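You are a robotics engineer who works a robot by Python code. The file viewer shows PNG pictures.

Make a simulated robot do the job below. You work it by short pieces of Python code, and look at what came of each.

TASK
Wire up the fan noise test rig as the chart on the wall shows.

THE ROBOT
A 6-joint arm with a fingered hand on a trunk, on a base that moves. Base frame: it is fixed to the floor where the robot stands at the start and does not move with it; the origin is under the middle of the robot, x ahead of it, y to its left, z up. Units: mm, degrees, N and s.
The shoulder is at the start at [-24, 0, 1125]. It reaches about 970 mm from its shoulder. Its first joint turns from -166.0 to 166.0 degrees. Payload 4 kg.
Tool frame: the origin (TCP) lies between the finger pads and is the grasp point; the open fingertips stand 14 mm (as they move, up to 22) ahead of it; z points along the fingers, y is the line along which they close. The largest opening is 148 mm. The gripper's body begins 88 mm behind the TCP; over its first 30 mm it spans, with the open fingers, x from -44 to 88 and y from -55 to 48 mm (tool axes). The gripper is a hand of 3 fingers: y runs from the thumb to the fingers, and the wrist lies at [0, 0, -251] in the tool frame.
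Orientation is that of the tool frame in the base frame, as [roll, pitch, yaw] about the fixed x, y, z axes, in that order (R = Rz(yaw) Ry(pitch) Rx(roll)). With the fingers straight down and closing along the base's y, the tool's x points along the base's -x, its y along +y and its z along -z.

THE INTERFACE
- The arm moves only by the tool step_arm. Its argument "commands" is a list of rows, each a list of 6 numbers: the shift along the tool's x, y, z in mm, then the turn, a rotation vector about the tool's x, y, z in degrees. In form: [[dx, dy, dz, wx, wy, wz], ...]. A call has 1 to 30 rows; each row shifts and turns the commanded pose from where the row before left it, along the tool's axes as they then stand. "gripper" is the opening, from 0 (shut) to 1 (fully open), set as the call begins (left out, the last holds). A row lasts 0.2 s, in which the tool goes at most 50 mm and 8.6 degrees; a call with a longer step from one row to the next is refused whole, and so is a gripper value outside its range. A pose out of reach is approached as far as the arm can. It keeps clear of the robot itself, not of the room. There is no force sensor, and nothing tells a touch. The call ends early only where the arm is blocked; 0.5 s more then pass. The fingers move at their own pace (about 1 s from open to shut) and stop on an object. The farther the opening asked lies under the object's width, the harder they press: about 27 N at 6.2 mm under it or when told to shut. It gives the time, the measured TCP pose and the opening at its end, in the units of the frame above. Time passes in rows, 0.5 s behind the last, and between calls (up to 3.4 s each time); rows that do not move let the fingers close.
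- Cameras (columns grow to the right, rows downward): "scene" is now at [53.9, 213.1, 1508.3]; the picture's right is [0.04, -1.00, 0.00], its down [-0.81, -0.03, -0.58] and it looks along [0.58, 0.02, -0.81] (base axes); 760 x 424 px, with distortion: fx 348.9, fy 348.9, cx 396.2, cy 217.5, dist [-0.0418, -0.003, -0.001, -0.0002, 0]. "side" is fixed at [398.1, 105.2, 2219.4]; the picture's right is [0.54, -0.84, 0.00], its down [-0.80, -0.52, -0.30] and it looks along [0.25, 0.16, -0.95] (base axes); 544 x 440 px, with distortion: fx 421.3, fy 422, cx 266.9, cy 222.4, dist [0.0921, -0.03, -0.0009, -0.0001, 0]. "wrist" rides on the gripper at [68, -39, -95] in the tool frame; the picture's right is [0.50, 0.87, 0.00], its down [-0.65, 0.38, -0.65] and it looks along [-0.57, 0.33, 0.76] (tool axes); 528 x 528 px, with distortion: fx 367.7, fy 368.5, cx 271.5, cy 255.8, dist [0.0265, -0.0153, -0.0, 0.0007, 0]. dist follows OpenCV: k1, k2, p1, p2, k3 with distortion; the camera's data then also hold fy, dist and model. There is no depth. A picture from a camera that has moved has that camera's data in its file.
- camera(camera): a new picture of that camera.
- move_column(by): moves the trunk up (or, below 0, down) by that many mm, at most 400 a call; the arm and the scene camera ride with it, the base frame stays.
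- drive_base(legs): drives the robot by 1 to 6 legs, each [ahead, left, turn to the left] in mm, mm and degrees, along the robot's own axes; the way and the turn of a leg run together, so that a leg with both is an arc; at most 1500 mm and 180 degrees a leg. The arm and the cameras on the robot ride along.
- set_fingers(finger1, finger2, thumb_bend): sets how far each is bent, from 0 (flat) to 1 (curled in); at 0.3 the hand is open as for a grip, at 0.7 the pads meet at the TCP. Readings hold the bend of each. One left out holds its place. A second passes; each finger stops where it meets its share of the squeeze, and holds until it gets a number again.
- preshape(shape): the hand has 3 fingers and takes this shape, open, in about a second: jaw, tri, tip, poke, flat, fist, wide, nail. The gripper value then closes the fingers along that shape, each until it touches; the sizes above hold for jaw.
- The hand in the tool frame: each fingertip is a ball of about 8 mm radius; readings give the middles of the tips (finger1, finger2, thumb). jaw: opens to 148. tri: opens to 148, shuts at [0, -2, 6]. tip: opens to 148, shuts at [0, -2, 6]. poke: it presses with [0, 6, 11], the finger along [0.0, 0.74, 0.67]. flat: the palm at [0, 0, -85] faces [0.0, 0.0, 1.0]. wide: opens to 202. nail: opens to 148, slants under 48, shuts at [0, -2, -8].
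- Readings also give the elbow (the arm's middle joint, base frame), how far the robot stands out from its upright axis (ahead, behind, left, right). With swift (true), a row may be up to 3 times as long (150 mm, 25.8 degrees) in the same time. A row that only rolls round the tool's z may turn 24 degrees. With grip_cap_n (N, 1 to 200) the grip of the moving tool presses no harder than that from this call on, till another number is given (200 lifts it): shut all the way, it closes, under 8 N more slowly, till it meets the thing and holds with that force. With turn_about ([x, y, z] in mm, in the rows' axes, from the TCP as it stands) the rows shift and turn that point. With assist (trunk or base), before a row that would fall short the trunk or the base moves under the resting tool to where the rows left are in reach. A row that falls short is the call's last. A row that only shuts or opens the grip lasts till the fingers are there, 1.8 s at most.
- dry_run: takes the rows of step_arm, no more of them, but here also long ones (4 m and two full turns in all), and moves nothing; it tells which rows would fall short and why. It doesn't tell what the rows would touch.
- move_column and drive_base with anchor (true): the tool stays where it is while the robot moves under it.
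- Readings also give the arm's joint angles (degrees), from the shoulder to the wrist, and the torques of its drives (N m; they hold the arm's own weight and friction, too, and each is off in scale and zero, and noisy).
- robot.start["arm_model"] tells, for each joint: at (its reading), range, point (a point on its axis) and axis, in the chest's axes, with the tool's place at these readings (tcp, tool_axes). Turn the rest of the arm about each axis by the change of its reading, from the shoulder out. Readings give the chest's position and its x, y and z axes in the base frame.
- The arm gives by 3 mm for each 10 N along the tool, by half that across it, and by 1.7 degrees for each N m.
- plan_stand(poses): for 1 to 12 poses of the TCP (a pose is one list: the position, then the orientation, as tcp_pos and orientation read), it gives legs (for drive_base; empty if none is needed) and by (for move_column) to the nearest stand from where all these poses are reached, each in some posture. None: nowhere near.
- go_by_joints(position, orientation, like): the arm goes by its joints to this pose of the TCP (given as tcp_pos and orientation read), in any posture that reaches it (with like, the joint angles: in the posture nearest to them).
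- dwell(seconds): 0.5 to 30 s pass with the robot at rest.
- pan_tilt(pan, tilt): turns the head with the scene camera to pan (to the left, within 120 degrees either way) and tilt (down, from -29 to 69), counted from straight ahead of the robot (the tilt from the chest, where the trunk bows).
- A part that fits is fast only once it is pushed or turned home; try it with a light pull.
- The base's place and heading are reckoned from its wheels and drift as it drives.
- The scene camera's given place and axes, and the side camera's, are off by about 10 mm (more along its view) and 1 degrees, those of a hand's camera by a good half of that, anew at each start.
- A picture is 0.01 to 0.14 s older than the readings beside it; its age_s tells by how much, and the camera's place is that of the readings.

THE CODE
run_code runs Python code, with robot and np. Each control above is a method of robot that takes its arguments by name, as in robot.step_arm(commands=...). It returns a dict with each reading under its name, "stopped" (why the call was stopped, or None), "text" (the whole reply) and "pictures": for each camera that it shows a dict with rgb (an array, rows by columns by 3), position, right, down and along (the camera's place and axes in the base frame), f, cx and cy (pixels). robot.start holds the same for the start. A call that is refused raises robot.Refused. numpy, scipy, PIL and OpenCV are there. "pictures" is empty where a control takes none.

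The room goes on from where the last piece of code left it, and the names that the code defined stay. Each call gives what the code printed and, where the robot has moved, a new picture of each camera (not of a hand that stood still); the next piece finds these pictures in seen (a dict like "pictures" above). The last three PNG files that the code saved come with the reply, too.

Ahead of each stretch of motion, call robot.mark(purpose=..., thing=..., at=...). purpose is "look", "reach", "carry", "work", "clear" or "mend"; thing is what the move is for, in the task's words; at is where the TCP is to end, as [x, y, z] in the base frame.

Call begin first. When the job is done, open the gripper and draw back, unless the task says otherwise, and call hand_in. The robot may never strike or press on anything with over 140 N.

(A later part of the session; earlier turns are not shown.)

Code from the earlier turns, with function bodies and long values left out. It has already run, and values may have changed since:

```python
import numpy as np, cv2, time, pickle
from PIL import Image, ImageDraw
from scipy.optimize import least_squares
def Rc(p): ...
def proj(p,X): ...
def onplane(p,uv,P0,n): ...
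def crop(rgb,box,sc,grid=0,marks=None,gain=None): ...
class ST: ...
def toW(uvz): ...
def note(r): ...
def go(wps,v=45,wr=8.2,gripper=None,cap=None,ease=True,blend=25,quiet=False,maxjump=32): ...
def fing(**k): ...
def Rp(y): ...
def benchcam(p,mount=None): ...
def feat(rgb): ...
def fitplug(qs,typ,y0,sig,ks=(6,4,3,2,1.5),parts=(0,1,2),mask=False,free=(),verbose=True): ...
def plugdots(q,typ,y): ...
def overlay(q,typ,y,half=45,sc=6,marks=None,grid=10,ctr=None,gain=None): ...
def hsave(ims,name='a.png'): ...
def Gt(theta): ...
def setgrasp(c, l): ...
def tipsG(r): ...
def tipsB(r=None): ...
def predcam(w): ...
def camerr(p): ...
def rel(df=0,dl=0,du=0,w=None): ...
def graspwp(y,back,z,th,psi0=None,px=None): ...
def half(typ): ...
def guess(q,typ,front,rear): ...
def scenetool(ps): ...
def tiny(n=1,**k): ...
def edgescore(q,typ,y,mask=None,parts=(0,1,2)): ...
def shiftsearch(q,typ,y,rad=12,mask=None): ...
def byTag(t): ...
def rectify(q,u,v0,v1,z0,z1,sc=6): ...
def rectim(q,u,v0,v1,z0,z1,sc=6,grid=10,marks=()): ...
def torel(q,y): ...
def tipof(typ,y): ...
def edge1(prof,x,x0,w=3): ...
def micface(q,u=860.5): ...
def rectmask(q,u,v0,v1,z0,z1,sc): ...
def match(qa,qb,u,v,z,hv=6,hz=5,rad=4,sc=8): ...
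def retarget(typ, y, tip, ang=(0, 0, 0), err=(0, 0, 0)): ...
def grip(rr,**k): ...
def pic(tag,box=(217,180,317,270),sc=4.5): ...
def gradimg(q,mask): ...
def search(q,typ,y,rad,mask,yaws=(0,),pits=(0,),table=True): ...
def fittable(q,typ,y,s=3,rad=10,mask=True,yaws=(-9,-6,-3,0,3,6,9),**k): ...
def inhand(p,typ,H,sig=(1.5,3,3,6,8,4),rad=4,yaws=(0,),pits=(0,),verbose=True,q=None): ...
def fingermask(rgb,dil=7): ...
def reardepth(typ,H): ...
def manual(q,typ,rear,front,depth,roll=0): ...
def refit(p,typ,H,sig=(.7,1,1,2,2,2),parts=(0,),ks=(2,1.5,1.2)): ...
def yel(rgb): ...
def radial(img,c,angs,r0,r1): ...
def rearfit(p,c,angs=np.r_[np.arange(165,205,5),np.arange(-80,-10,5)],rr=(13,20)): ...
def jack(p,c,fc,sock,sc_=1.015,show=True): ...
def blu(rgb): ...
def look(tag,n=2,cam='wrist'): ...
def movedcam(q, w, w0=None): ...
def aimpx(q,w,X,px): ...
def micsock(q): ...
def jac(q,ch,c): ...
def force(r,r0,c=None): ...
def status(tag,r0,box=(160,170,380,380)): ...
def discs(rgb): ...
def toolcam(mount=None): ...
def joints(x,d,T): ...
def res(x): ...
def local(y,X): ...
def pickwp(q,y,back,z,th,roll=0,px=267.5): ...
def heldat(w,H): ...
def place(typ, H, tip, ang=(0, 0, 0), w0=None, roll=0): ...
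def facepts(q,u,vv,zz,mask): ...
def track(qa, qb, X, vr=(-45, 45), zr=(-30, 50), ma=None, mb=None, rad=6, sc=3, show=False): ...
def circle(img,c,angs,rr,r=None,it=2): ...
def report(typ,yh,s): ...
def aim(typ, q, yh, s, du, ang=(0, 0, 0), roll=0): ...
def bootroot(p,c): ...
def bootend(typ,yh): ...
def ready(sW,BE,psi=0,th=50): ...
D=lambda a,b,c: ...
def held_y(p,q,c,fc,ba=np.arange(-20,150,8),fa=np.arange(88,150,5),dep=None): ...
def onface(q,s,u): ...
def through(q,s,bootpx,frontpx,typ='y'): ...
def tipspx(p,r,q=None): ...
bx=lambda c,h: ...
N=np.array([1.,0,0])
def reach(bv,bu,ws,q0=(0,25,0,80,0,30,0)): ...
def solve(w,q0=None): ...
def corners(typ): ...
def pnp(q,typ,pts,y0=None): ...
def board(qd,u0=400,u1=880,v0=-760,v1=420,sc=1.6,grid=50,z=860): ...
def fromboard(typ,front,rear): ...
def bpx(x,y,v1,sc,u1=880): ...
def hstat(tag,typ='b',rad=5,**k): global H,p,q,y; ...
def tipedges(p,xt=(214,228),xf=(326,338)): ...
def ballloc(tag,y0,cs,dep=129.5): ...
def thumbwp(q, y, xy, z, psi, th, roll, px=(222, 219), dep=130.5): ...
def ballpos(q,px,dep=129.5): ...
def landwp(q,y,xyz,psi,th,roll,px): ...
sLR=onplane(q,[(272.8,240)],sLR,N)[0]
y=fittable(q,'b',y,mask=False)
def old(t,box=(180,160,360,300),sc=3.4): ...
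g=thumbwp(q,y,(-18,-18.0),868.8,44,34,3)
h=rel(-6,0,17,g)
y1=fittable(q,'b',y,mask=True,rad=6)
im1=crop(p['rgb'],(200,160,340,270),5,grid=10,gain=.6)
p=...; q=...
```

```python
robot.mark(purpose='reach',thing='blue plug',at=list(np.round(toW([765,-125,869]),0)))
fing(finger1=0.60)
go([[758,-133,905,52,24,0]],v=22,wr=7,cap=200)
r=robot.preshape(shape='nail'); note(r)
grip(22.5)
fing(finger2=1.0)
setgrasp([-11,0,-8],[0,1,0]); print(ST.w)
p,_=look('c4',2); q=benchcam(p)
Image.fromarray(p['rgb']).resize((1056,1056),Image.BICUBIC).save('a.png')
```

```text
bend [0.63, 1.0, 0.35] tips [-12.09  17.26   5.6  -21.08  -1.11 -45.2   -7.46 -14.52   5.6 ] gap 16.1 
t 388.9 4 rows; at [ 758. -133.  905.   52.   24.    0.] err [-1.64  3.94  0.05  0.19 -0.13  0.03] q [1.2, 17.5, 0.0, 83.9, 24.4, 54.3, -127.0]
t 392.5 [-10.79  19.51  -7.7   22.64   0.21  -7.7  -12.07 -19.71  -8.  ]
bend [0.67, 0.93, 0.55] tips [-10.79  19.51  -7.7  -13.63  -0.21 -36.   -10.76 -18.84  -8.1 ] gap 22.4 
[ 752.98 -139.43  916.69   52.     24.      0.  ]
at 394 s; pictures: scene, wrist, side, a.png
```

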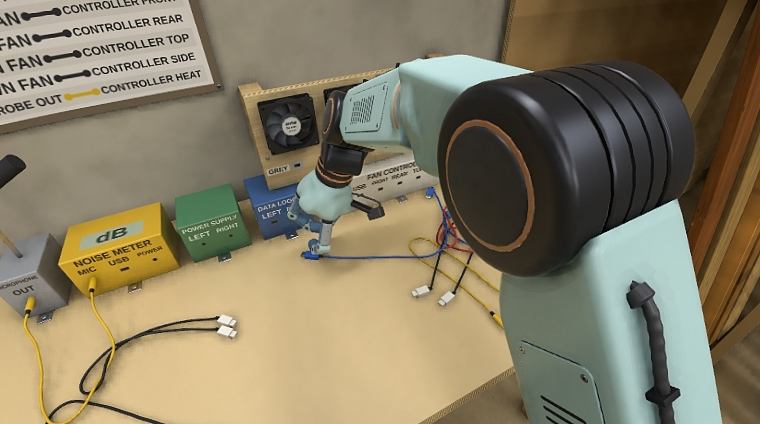

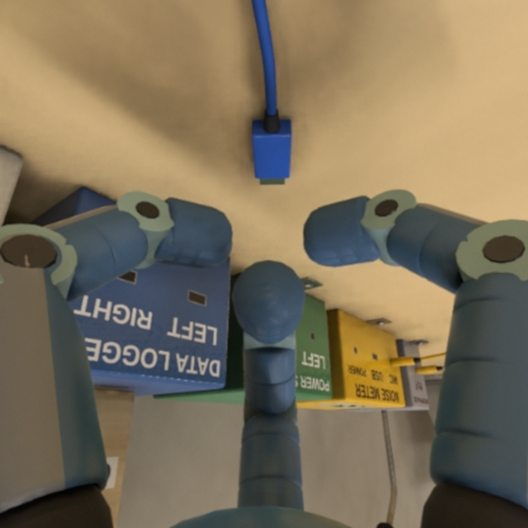

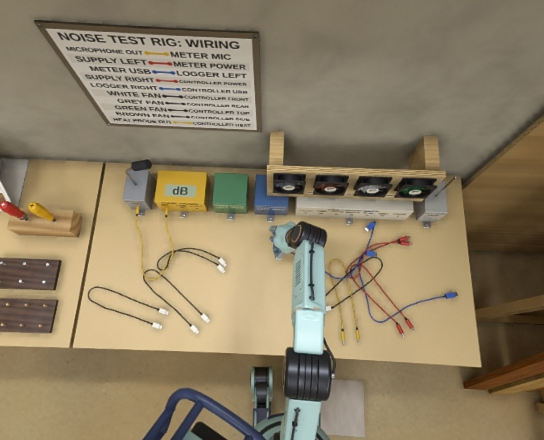

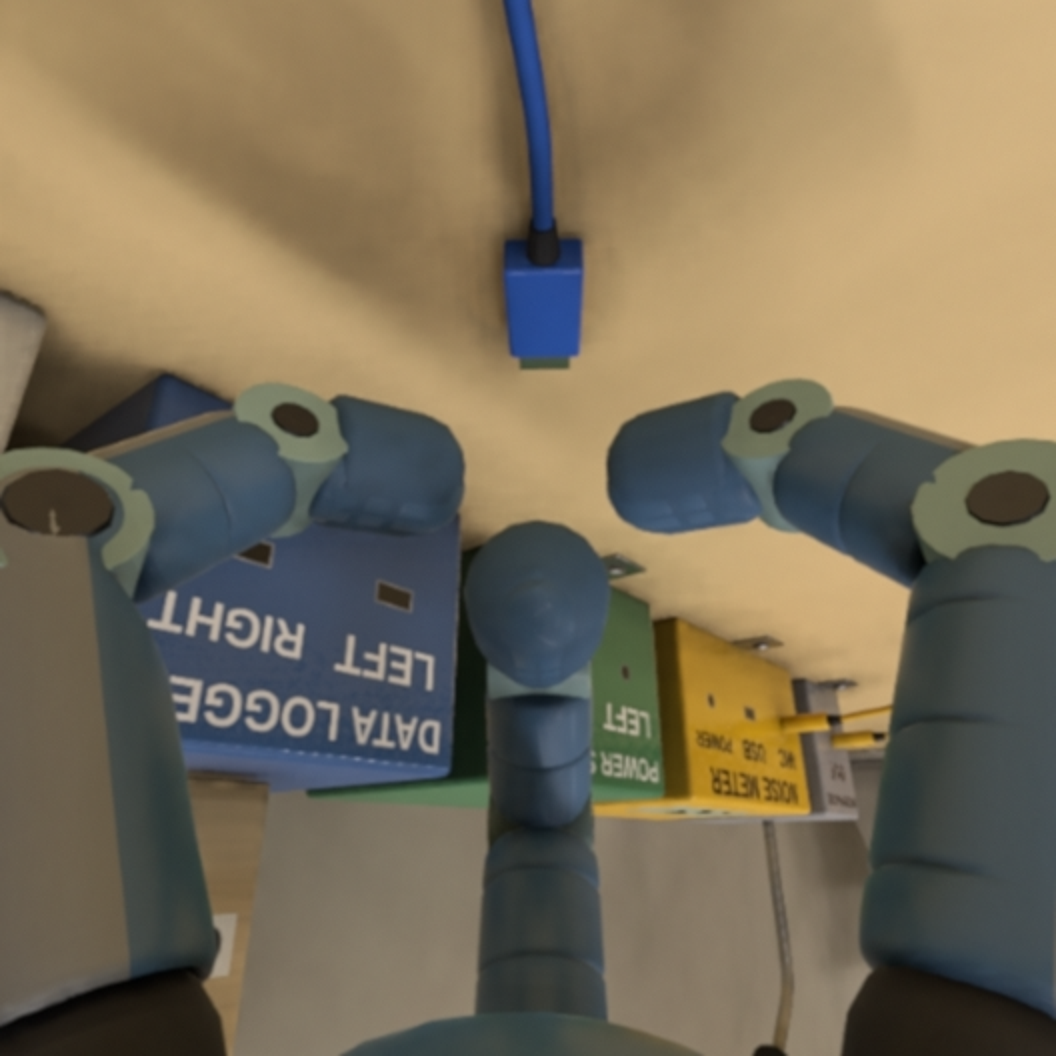

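```python
y=guess(q,'b',(272,174),(271,128)); y=fittable(q,'b',y,mask=False); print(y)
pF=p
def tipe(p,cols=((205,220),(318,333)),rows=(180,235)):
    f=cv2.GaussianBlur(p['rgb'].astype(np.float32),(0,0),.6); g=(f[...,0]-f[...,2])/(f.sum(2)+1); out=[]
    for a,b in cols:
        e=[]
        for x in range(a,b):
            d=-np.gradient(g[rows[0]:rows[1],x]); i=int(np.clip(d.argmax(),2,len(d)-3)); w=np.clip(d[i-2:i+3],0,None); e.append(rows[0]+(w*np.arange(i-2,i+3)).sum()/w.sum())
        out.append(np.median(e))
    return np.round(out,1)
print('free',tipe(pF))
g=pickwp(q,y,18.5,867.5,22,roll=0,px=268); print(g)
r0=ST.r
go([rel(-2,0,10,g),g],v=[22,6],wr=6,cap=7)
p,_=look('c5',2); q=benchcam(p)
y1=fittable(q,'b',y,mask=True,rad=6)
overlay(q,'b',y1,(90,60),6,gain=.6,ctr=(268,228)).save('a.png'); print(tipsG(ST.r).ravel(),tipe(p),camerr(p))
```

```text
fit b [ 770.81 -109.93  861.28   52.74   -0.06    0.13] +- [0.34 0.42 0.41 0.43 0.36 0.87] n [133] med 0.22 
[ 770.81 -109.93  861.28   52.74   -0.06    0.13]
free [208.3 206.8]
[ 760.29 -127.64  867.5    52.74   22.      0.  ]
t 395.3 6 rows; at [ 760.29 -127.64  867.5    52.74   22.      0.  ] err [-0.98  3.46  1.19 -0.02  0.05 -0.05] q [-0.8, 21.8, 0.0, 84.6, 23.0, 49.9, -126.5]
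fit b [ 772.29 -110.02  861.37   52.71   -0.07    0.19] +- [0.4  0.45 0.31 0.54 0.41 0.89] n [93] med 0.16 
[-10.79  19.51  -7.7  -20.48  -0.07 -45.5  -10.76 -18.84  -8.1 ] [207.7 206. ] [0.48 3.75 1.77]
at 395 s; pictures: scene, wrist, side, a.png
```

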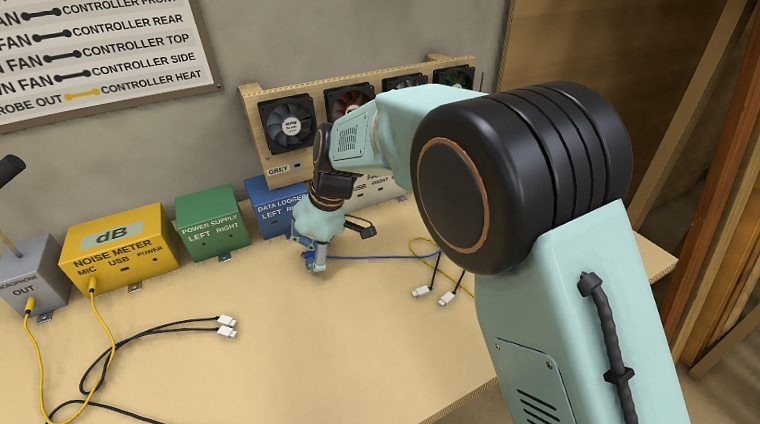

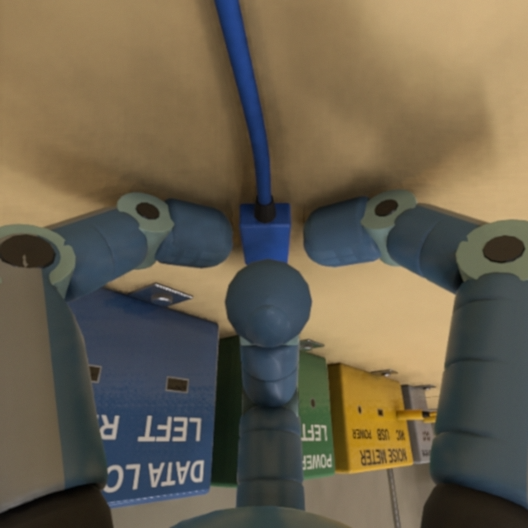

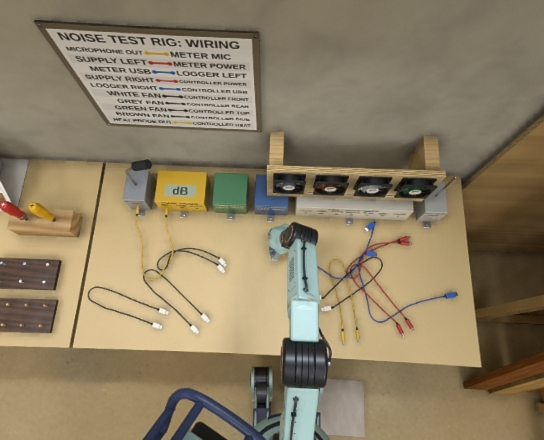

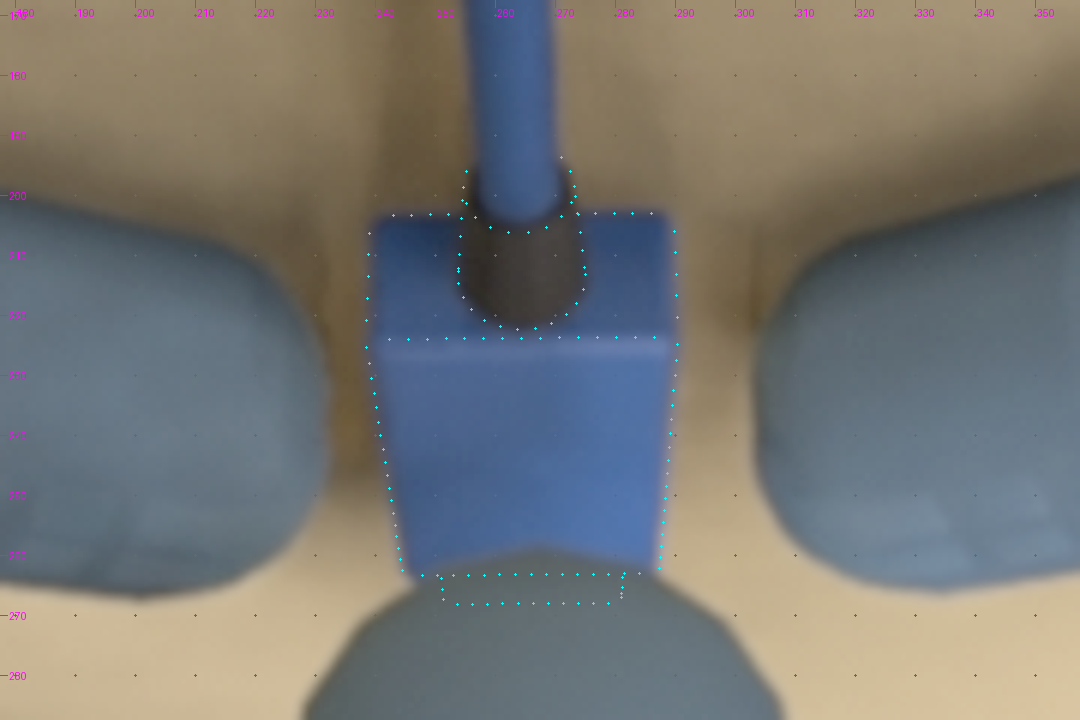

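```python
for px in [(209,237),(326,236)]:
    X=ballpos(q,px,117); print(X,local(y1,X))
g2=rel(0.5,-0.8,-2.5)
go([g2],v=3)
p,_=look('c6',2); q=benchcam(p)
y1=fittable(q,'b',y1,mask=True,rad=6)
for px in [(209,237),(326,236)]:
    X=ballpos(q,px,117); print(X,local(y1,X))
overlay(q,'b',y1,(90,60),6,gain=.6,ctr=(268,228)).save('a.png'); print(tipsG(ST.r).ravel(),tipe(p),camerr(p))
```

```text
[ 773.22 -138.14  866.2 ] [[-21.81 -17.78   8.6 ]]
[ 743.62 -115.61  866.32] [[-21.82  19.42   8.72]]
t 395.9 2 rows; at [ 761.23 -127.73  865.     52.74   22.      0.  ] err [-1.89  2.84  2.9  -0.05 -0.   -0.13] q [-0.8, 22.0, 0.0, 84.4, 22.9, 49.8, -126.4]
fit b [ 770.97 -110.62  861.37   52.58    2.03   -0.04] +- [0.57 0.7  0.34 0.61 1.21 0.84] n [94] med 0.23 
[ 773.32 -138.29  864.32] [[-20.55 -18.68   6.72]]
[ 743.73 -115.74  864.36] [[-20.63  18.52   6.76]]
[-10.77  19.15  -9.1  -20.48  -0.07 -45.5  -11.46 -18.44  -9.5 ] [209.  207.9] [-0.51  3.75  2.27]
at 396 s; pictures: scene, wrist, side, a.png
```

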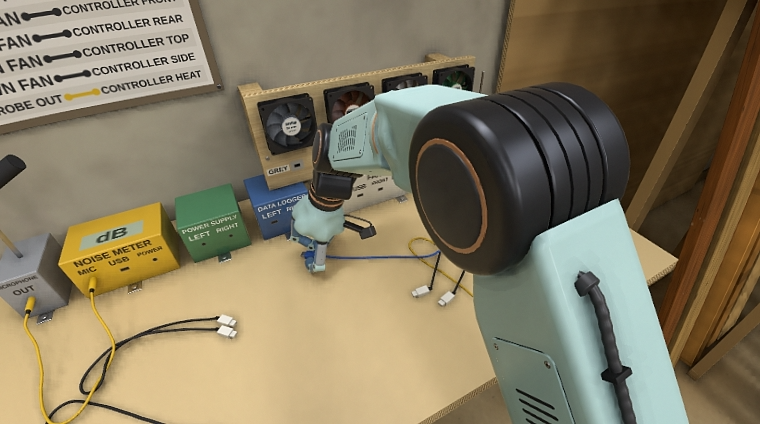

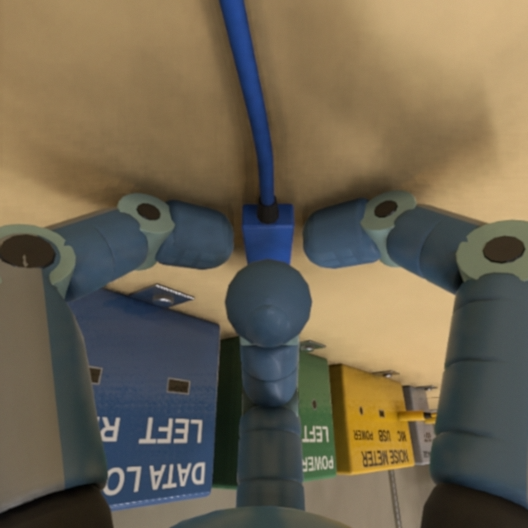

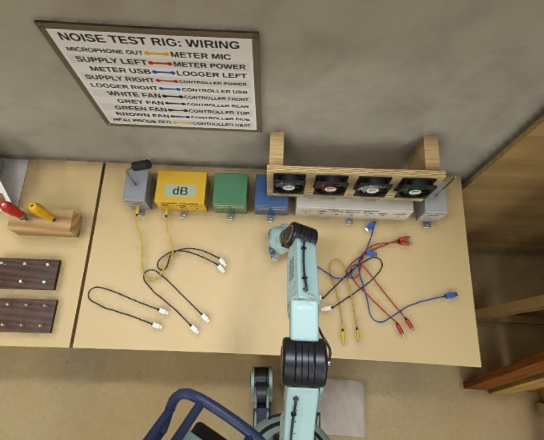

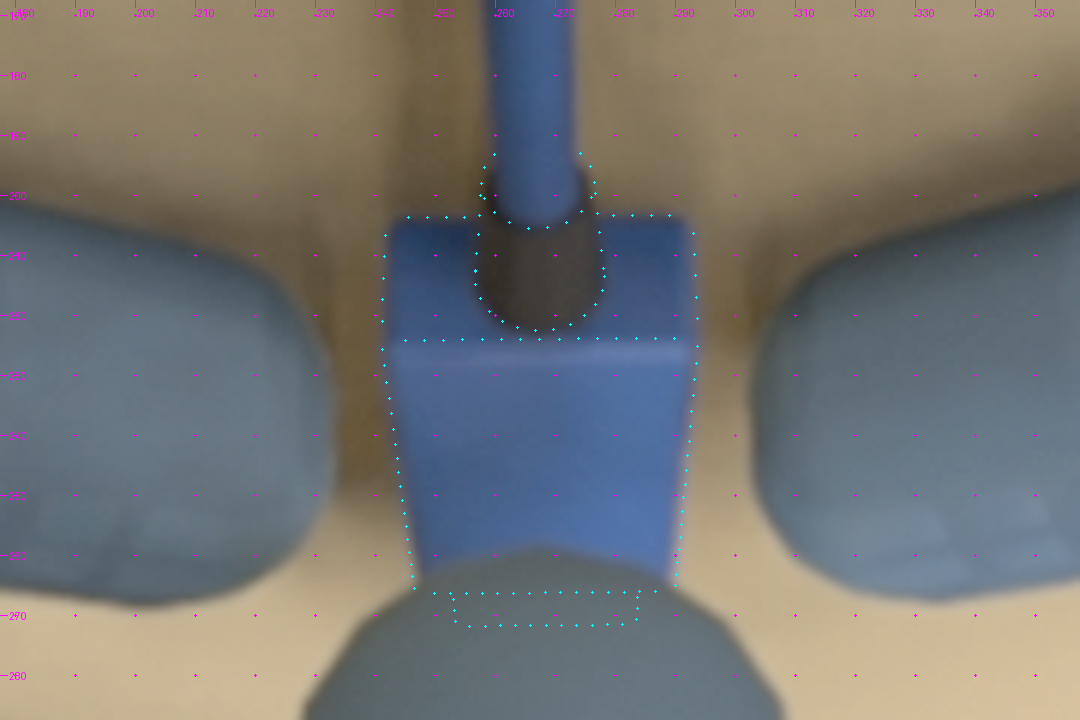

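```python
go([rel(1.0,0,3.0)],v=4)
fing(finger1=0.82,thumb_bend=0.72)
p,_=look('c7',2); q=benchcam(p)
crop(p['rgb'],(180,165,360,295),6,grid=10,gain=.6).save('a.png'); print(camerr(p))
```

```text
t 396.5 2 rows; at [ 761.83 -126.93  868.     52.74   22.      0.  ] err [-0.84  3.03  0.61 -0.02 -0.04 -0.  ] q [-0.9, 22.1, 0.0, 83.9, 22.7, 50.2, -126.1]
bend [0.69, 1.0, 0.63] tips [ -7.04  17.    -4.   -20.48  -0.07 -45.5   -7.11 -12.52  -3.5 ] gap 13.5 
[0.46 2.48 3.47]
at 398 s; pictures: scene, wrist, side, a.png
```

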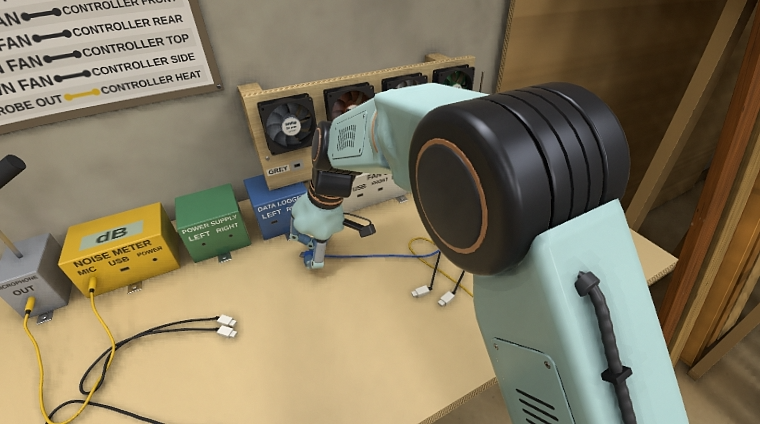

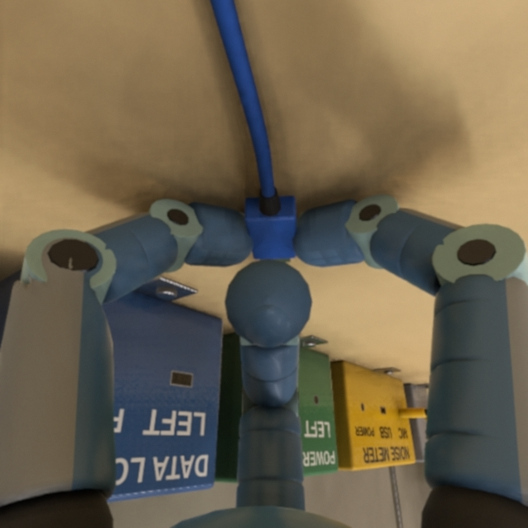

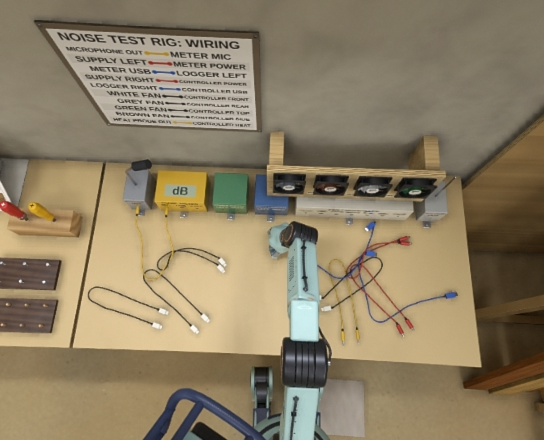

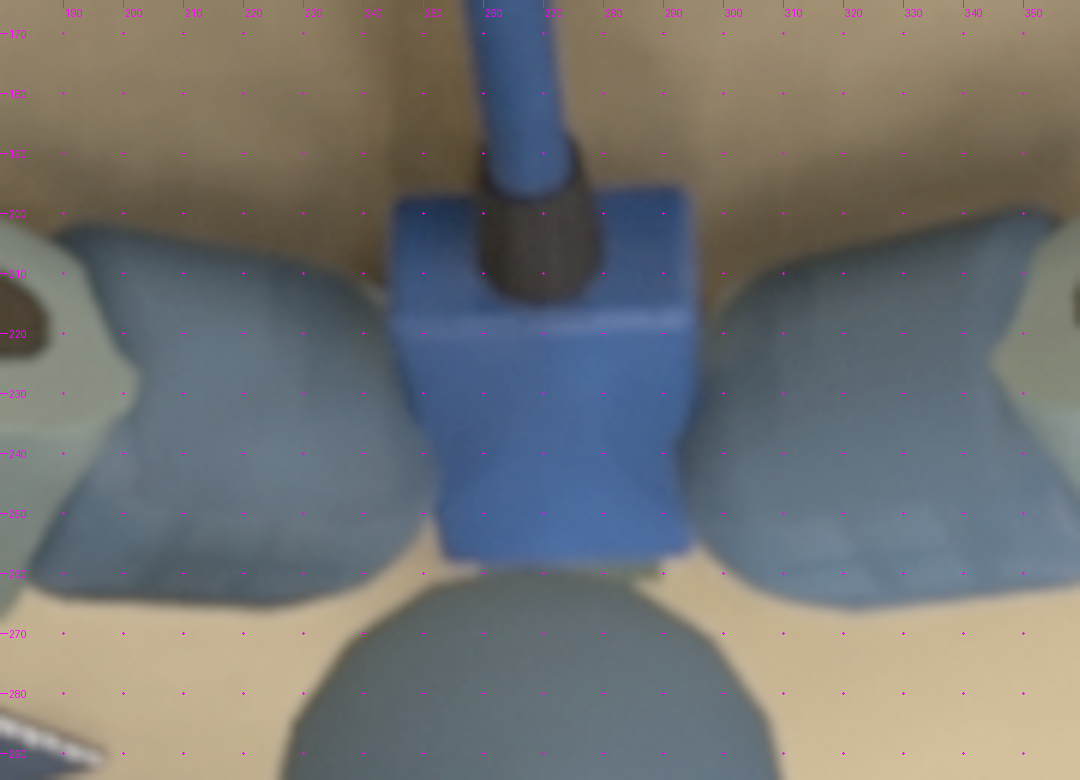

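```python
robot.mark(purpose='carry',thing='blue plug',at=list(np.round(toW([800,-130,900]),0)))
go([rel(0,0,12)],v=6)
p,_=look('c8',1); ims=[crop(p['rgb'],(210,170,330,280),5,grid=10,gain=.6)]; print(tipsG(ST.r)[[0,2]].ravel())
go([[772,-128,886,25,28,0]],v=10,wr=6)
p,_=look('c9',1); ims.append(crop(p['rgb'],(210,170,330,280),5,grid=10,gain=.6)); print(tipsG(ST.r)[[0,2]].ravel())
hsave(ims,'a.png')
```

```text
t 398.9 4 rows; at [ 761.83 -126.93  880.     52.74   22.      0.  ] err [-2.09  2.74  0.21 -0.12 -0.04 -0.  ] q [-0.9, 21.4, 0.0, 83.4, 22.4, 51.4, -125.5]
[-10.56  16.72   0.9   -7.56 -12.49  -0.5 ]
t 400.7 7 rows; at [ 772. -128.  886.   25.   28.    0.] err [-0.29  3.9   0.68  0.45  0.06  0.08] q [-3.0, 16.6, 0.0, 92.0, 18.8, 34.4, -97.2]
[ -9.72  15.77   1.6   -7.56 -12.49  -0.5 ]
at 401 s; pictures: scene, wrist, side, a.png
```

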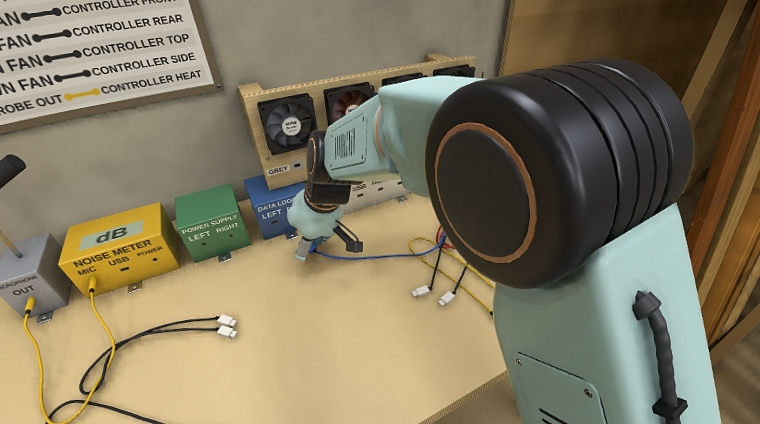

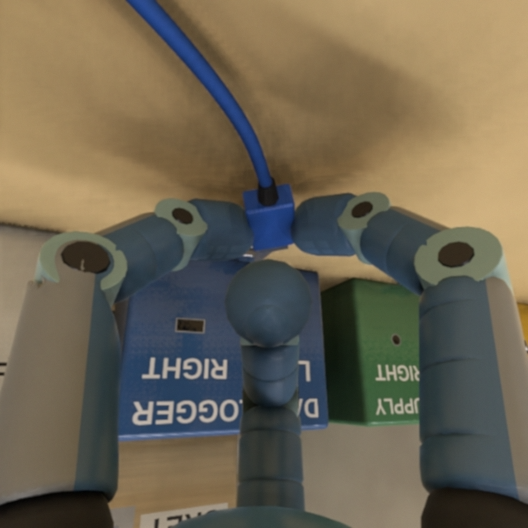

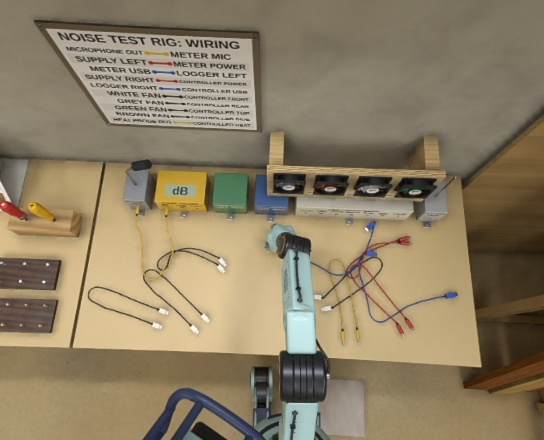

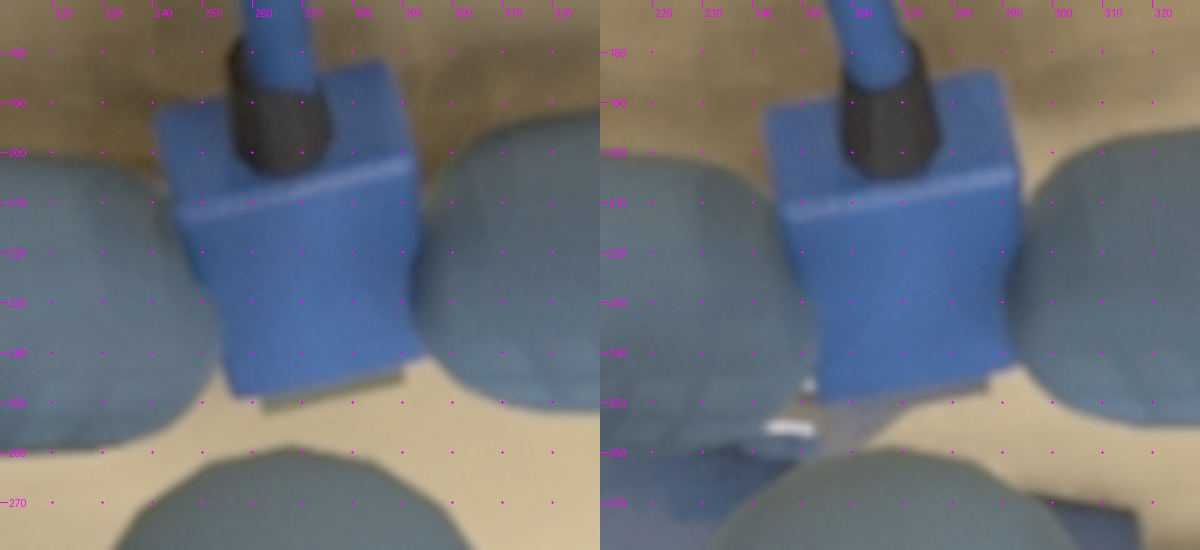

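```python
p,_=look('c9b',3); q=benchcam(p)
yh=pnp(q,'b',dict(Rbl=(242,191),Rbr=(288.5,183.3),Rtl=(245.8,212),Rtr=(293.3,203.8),Ftl=(253.5,249.5),Ftr=(293.5,241.7)))
yh=fitplug([q],'b',yh,(1.5,3,3,6,8,6),ks=(2,1.5,1.2),parts=(0,),mask=True); print(yh)
yh=yh[0] if isinstance(yh,tuple) else yh
H=torel(q,yh)
for px in [(227,229),(317,225)]:
    X=ballpos(q,px,124); print(X,(X-yh[:3])@Rp(yh))
hsave([overlay(q,'b',yh,(60,50),7,gain=.6,ctr=(267,220)),crop(p['rgb'],(150,290,250,390),7,grid=10,gain=.6)],'a.png')
s=onplane(q,[(190,325)],[855.8,0,0],N); print(s,sLR)
```

```text
pnp [ 792.33 -113.47  871.97   28.27    3.9    -9.6 ] rms 0.56
fit b [ 791.36 -113.92  873.26   28.36    6.14   -9.51] +- [1.51 1.5  0.64 3.46 0.96 2.14] n [48] med 0.24 
[ 791.36 -113.92  873.26   28.36    6.14   -9.51]
[ 780.23 -135.97  877.99] [-19.64 -15.07   4.44]
[ 766.82 -108.75  877.01] [-18.63  15.02   8.38]
[[ 855.8  -128.79  897.01]] [ 855.8  -128.2   897.34]
at 401 s; pictures: a.png
```

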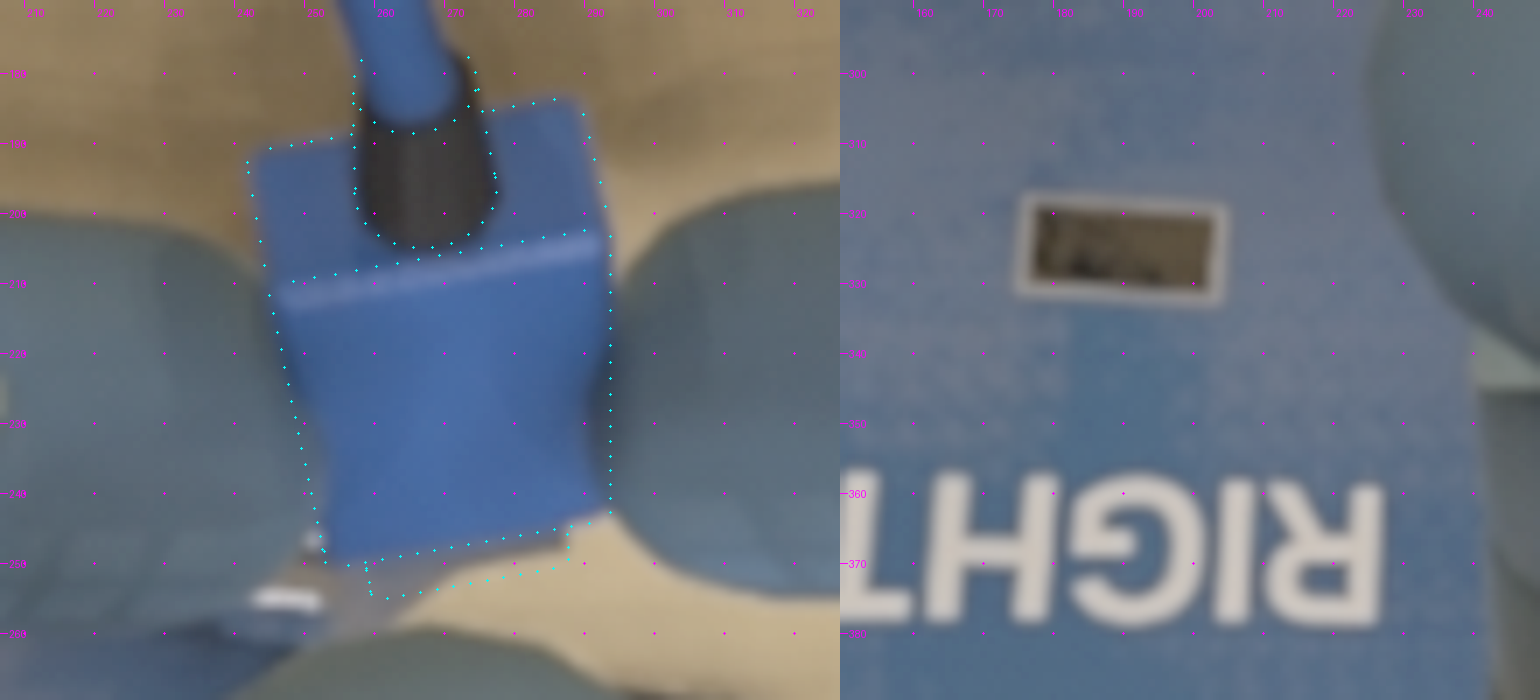

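```python
yh[4]=4.5
sLR2=np.array([855.8,-128.8,897.0])
w=aim('b',q,yh,sLR2,-7,ang=(0,3,0)); print(w)
H=torel(q,yh); qprev=q
robot.mark(purpose='carry',thing='blue plug to LOGGER RIGHT',at=list(np.round(toW(w[:3]),0)))
go([rel(-14,0,0,w),w],v=[16,7],wr=6)
p,_=look('c10',3); q=benchcam(p); print(tipsG(ST.r).ravel(),camerr(p))
yp=np.r_[q['position']+Rc(q)@H[1],heldat(ST.w,H)[3:]]
overlay(q,'b',yp,(70,55),7,gain=.6,ctr=(267,228),marks=proj(q,sLR2+np.array([[0,6.5,2.75],[0,-6.5,2.75],[0,6.5,-2.75],[0,-6.5,-2.75]]))).save('a.png')
```

```text
[ 818.93 -134.56  909.49   -2.5    25.99    9.31]
t 402.9 9 rows; at [ 818.93 -134.56  909.49   -2.5    25.99    9.31] err [-2.19  3.35  1.46  0.4  -0.05  0.05] q [-3.6, 21.5, 0.0, 79.4, 9.1, 40.3, -59.3]
[ -7.02  13.64  -0.5  -20.48  -0.07 -45.5   -6.81 -12.     0.3 ] [-1.57  2.13  0.25]
at 403 s; pictures: scene, wrist, side, a.png
```

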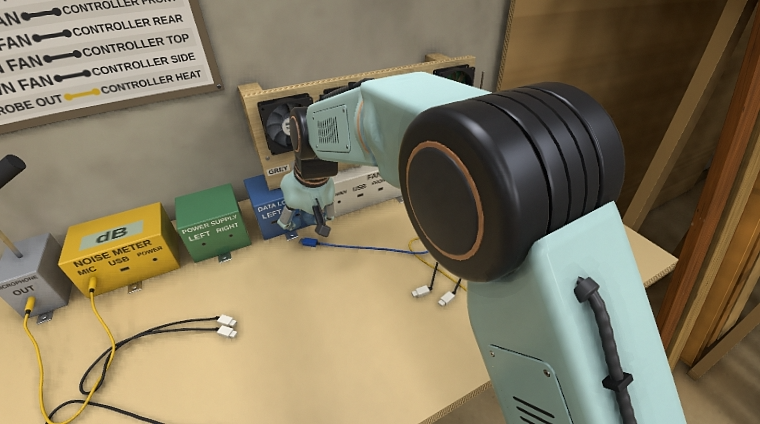

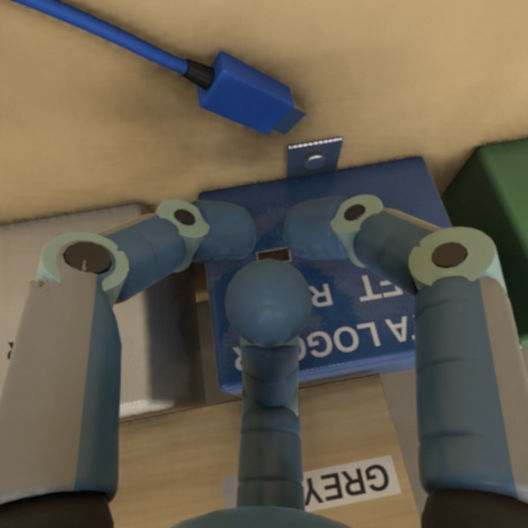

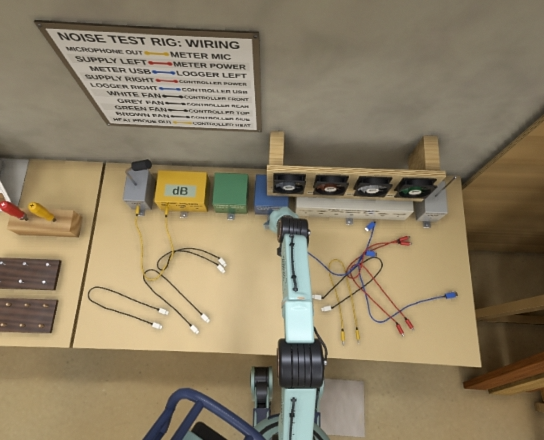

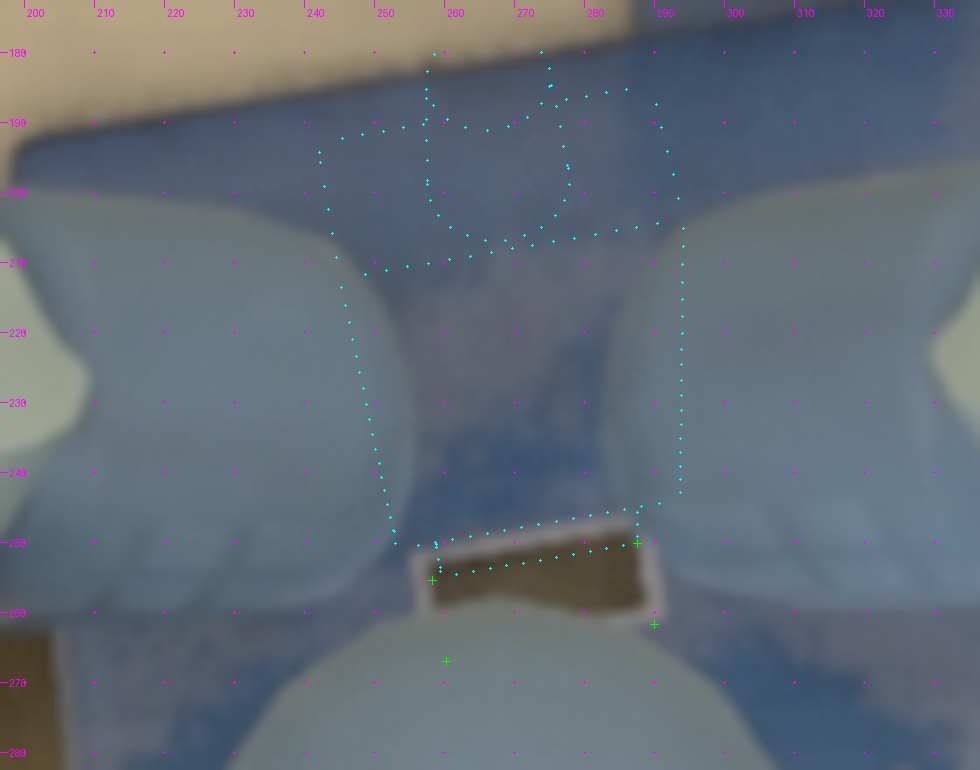

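```python
y=guess(q,'b',(280,115),(213,78)); y=fittable(q,'b',y,mask=False); print(y)
robot.mark(purpose='mend',thing='blue plug',at=list(np.round(toW(y[:3]),0)))
fing(finger1=0.61,thumb_bend=0.58)
setgrasp([-11.3,1,2],[-1.3,39.4,8]); print(ST.w)
g=pickwp(q,y,18.5,869,28,roll=0,px=268); g[3]=min(g[3],48); print(g)
go([rel(-3,0,14,g)],v=20,wr=7,cap=7)
p,_=look('c11',2); q=benchcam(p)
y1=fittable(q,'b',y,mask=True,rad=8)
overlay(q,'b',y1,(90,70),6,gain=.6,ctr=(268,210)).save('a.png'); print(tipsG(ST.r).ravel(),camerr(p))
```

```text
fit b [ 808.99 -119.47  861.37   50.13    1.1    -0.46] +- [0.32 0.13 0.29 0.51 0.61 0.84] n [153] med 0.20 
[ 808.99 -119.47  861.37   50.13    1.1    -0.46]
bend [0.61, 1.0, 0.59] tips [-11.78  20.2    6.5  -20.48  -0.07 -45.5  -10.75 -20.81  -0.6 ] gap 25.6 
[ 823.15 -132.28  900.65   -5.84   25.96   -1.83]
[ 799.57 -136.34  869.     48.     28.      0.  ]
t 406.5 10 rows; at [ 797.57 -138.57  883.     48.     28.      0.  ] err [-0.19  2.79 -0.43  0.11  0.32 -0.04] q [5.3, 30.7, 0.0, 67.4, 33.9, 66.5, -128.7]
fit b [ 809.98 -115.75  859.81   50.66   -0.12    0.5 ] +- [0.59 0.88 0.6  0.47 0.36 1.08] n [126] med 0.27 
[-11.78  20.2    6.5  -20.48  -0.07 -45.5  -10.8  -18.71  -4.6 ] [ 0.65  4.15 -0.7 ]
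at 406 s; pictures: scene, wrist, side, a.png
```

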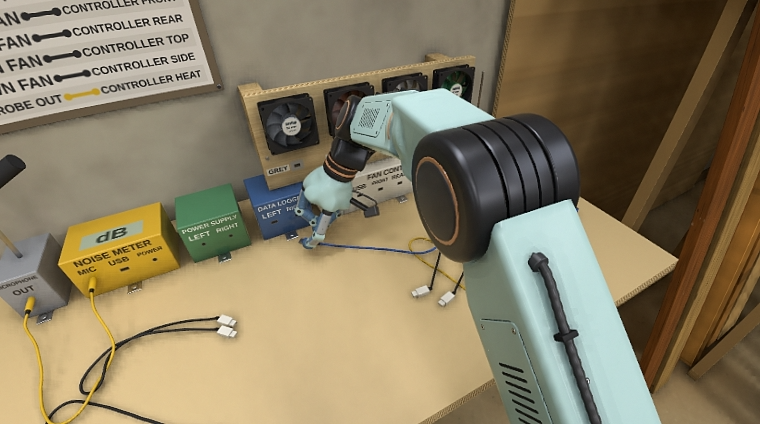

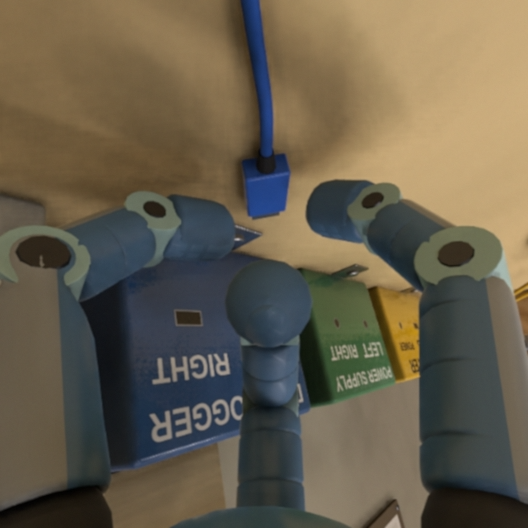

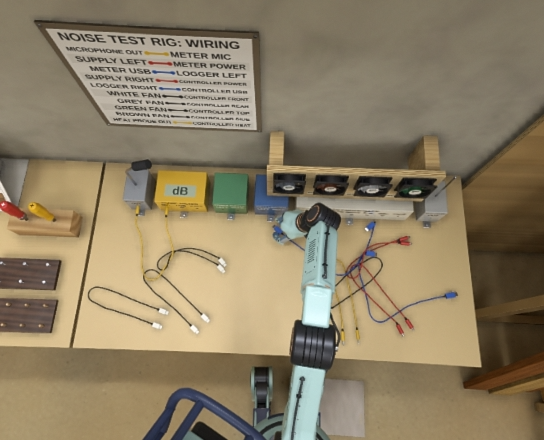

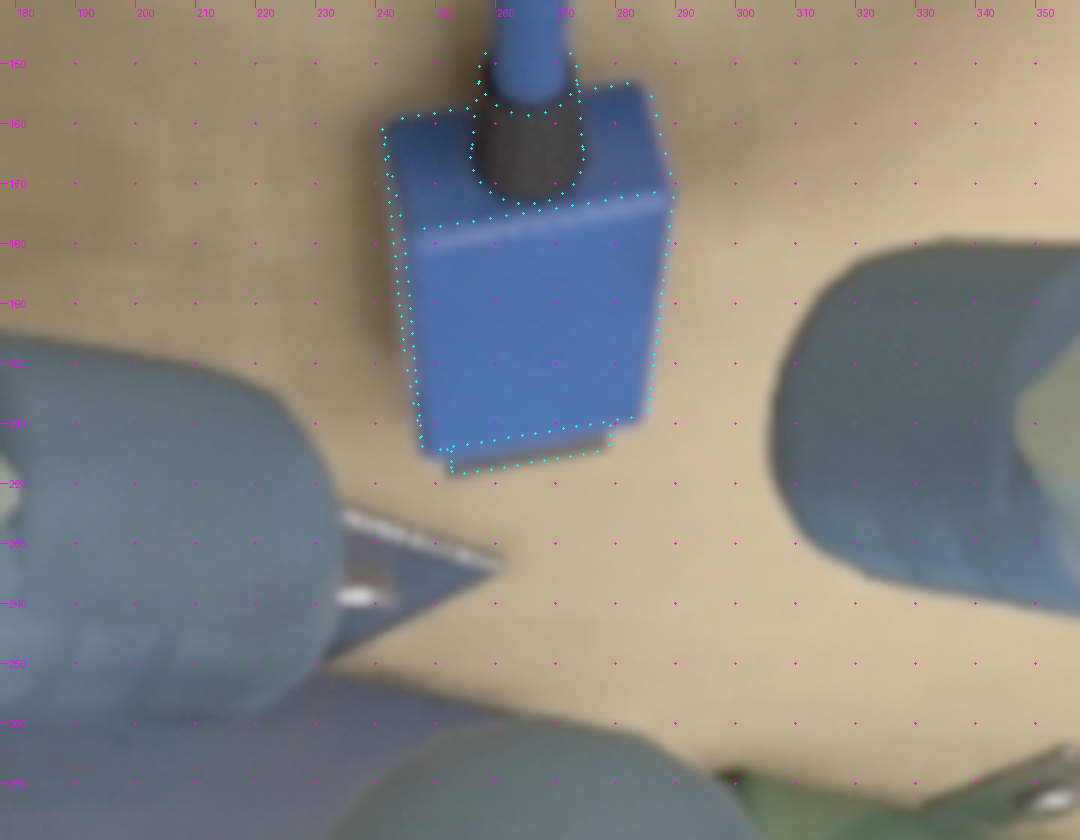

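```python
def fitboth(q,y,pxs,deps,back,hz,th,psi=None):
    # waypoint with both balls hz above the bench, centred on the plug 'back' behind its front
    def f(x):
        w=np.r_[x[:4],th,x[4]]; qq=movedcam(q,w); A=[local(y,ballpos(qq,px,d))[0] for px,d in zip(pxs,deps)]
        return [(A[0][0]+A[1][0])/2+back,A[0][1]+A[1][1],A[0][2]-hz,A[1][2]-hz,(A[0][0]-A[1][0]) if psi is None else x[3]-psi]
    x=least_squares(f,np.r_[ST.w[:4],ST.w[5]]).x; return np.r_[x[:4],th,x[4]]
y1=fittable(q,'b',y1,mask=True,rad=2); y1[2]=861.4
print([local(y1,ballpos(q,px,d)) for px,d in zip([(209,229.5),(330.5,209)],[119.6,127.6])])
g=fitboth(q,y1,[(209,229.5),(330.5,209)],[119.6,127.6],19.5,9.0,28); print(g)
go([g],v=5,wr=3)
p,_=look('c12',2); q=benchcam(p)
y2=fittable(q,'b',y1,mask=True,rad=5)
print([local(y2,ballpos(q,px,d)) for px,d in zip([(209,229.5),(330.5,209)],[119.6,127.6])])
overlay(q,'b',y2,(90,60),6,gain=.6,ctr=(268,215)).save('a.png'); print(tipsG(ST.r).ravel(),camerr(p))
```

```text
fit b [ 810.04 -115.66  859.75   50.67   -0.11    0.43] +- [0.58 0.87 0.6  0.46 0.36 1.02] n [126] med 0.27 
[array([[-28.01, -22.77,  22.96]]), array([[-23.99,  19.24,  21.31]])]
[ 800.15 -132.18  869.83   53.46   28.      2.25]
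t 407.8 5 rows; at [ 800.15 -132.18  869.83   53.46   28.      2.25] err [-1.76  2.25 -0.31  0.15  0.45 -0.09] q [5.2, 34.9, 0.0, 61.8, 34.1, 72.0, -131.6]
fit b [ 809.7  -118.54  861.42   48.33    1.41   -0.66] +- [0.41 0.63 0.29 0.49 0.53 1.  ] n [134] med 0.26 
[array([[-17.72, -20.16,  10.66]]), array([[-19.38,  22.05,  10.61]])]
[-11.78  20.2    6.5  -20.48  -0.07 -45.5  -10.8  -18.71  -4.6 ] [-0.52  3.3   1.11]
at 408 s; pictures: scene, wrist, side, a.png
```

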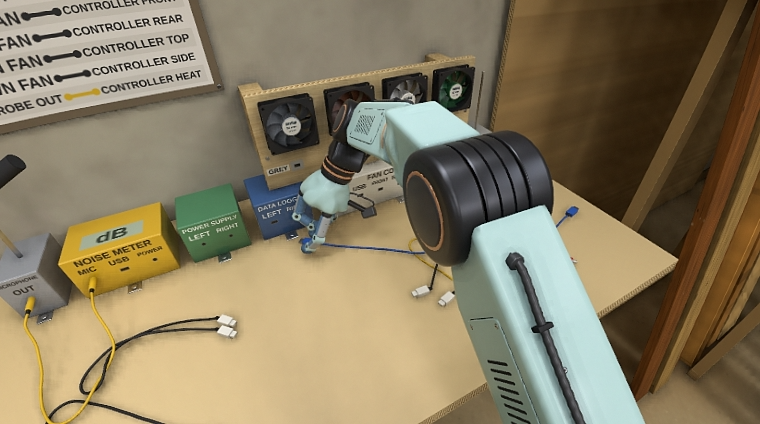

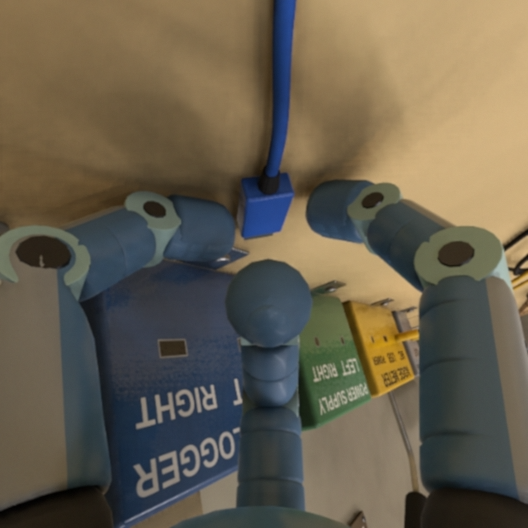

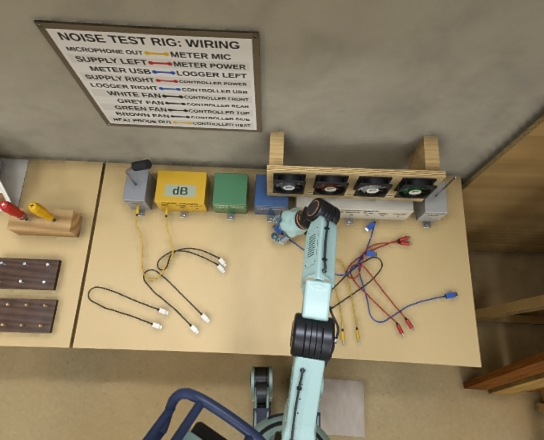

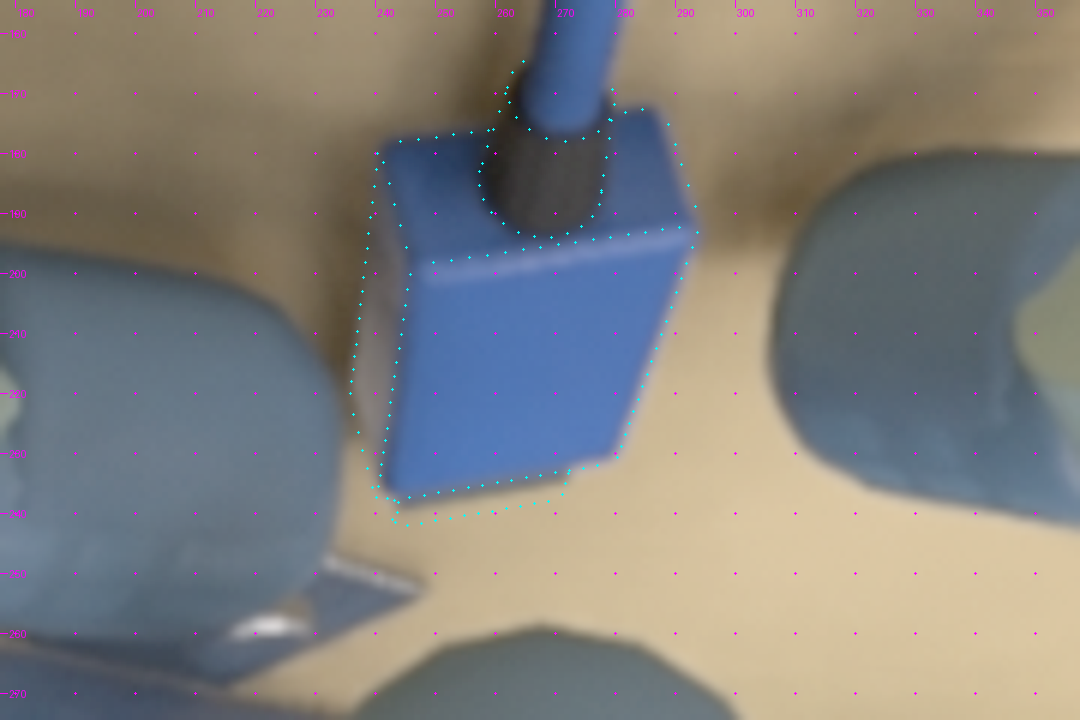

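```python
g=rel(-1.5,-0.9,-2.0); g[3]-=2
go([g],v=4,wr=3)
fing(finger1=0.668,thumb_bend=0.63)
p,_=look('c13',2); q=benchcam(p)
crop(p['rgb'],(180,155,360,285),6,grid=10,gain=.6).save('a.png'); print(camerr(p))
```

```text
t 408.5 2 rows; at [ 799.98 -133.92  867.83   51.46   28.      2.25] err [-1.62  3.74  1.54  0.34  0.2   0.08] q [5.3, 34.2, 0.0, 63.5, 34.5, 70.5, -130.8]
bend [0.62, 1.0, 0.63] tips [-10.52  19.58   7.5  -20.48  -0.07 -45.5   -6.66 -10.13  -3.9 ] gap 16.1 
[-0.26  3.43  0.91]
at 410 s; pictures: scene, wrist, side, a.png
```

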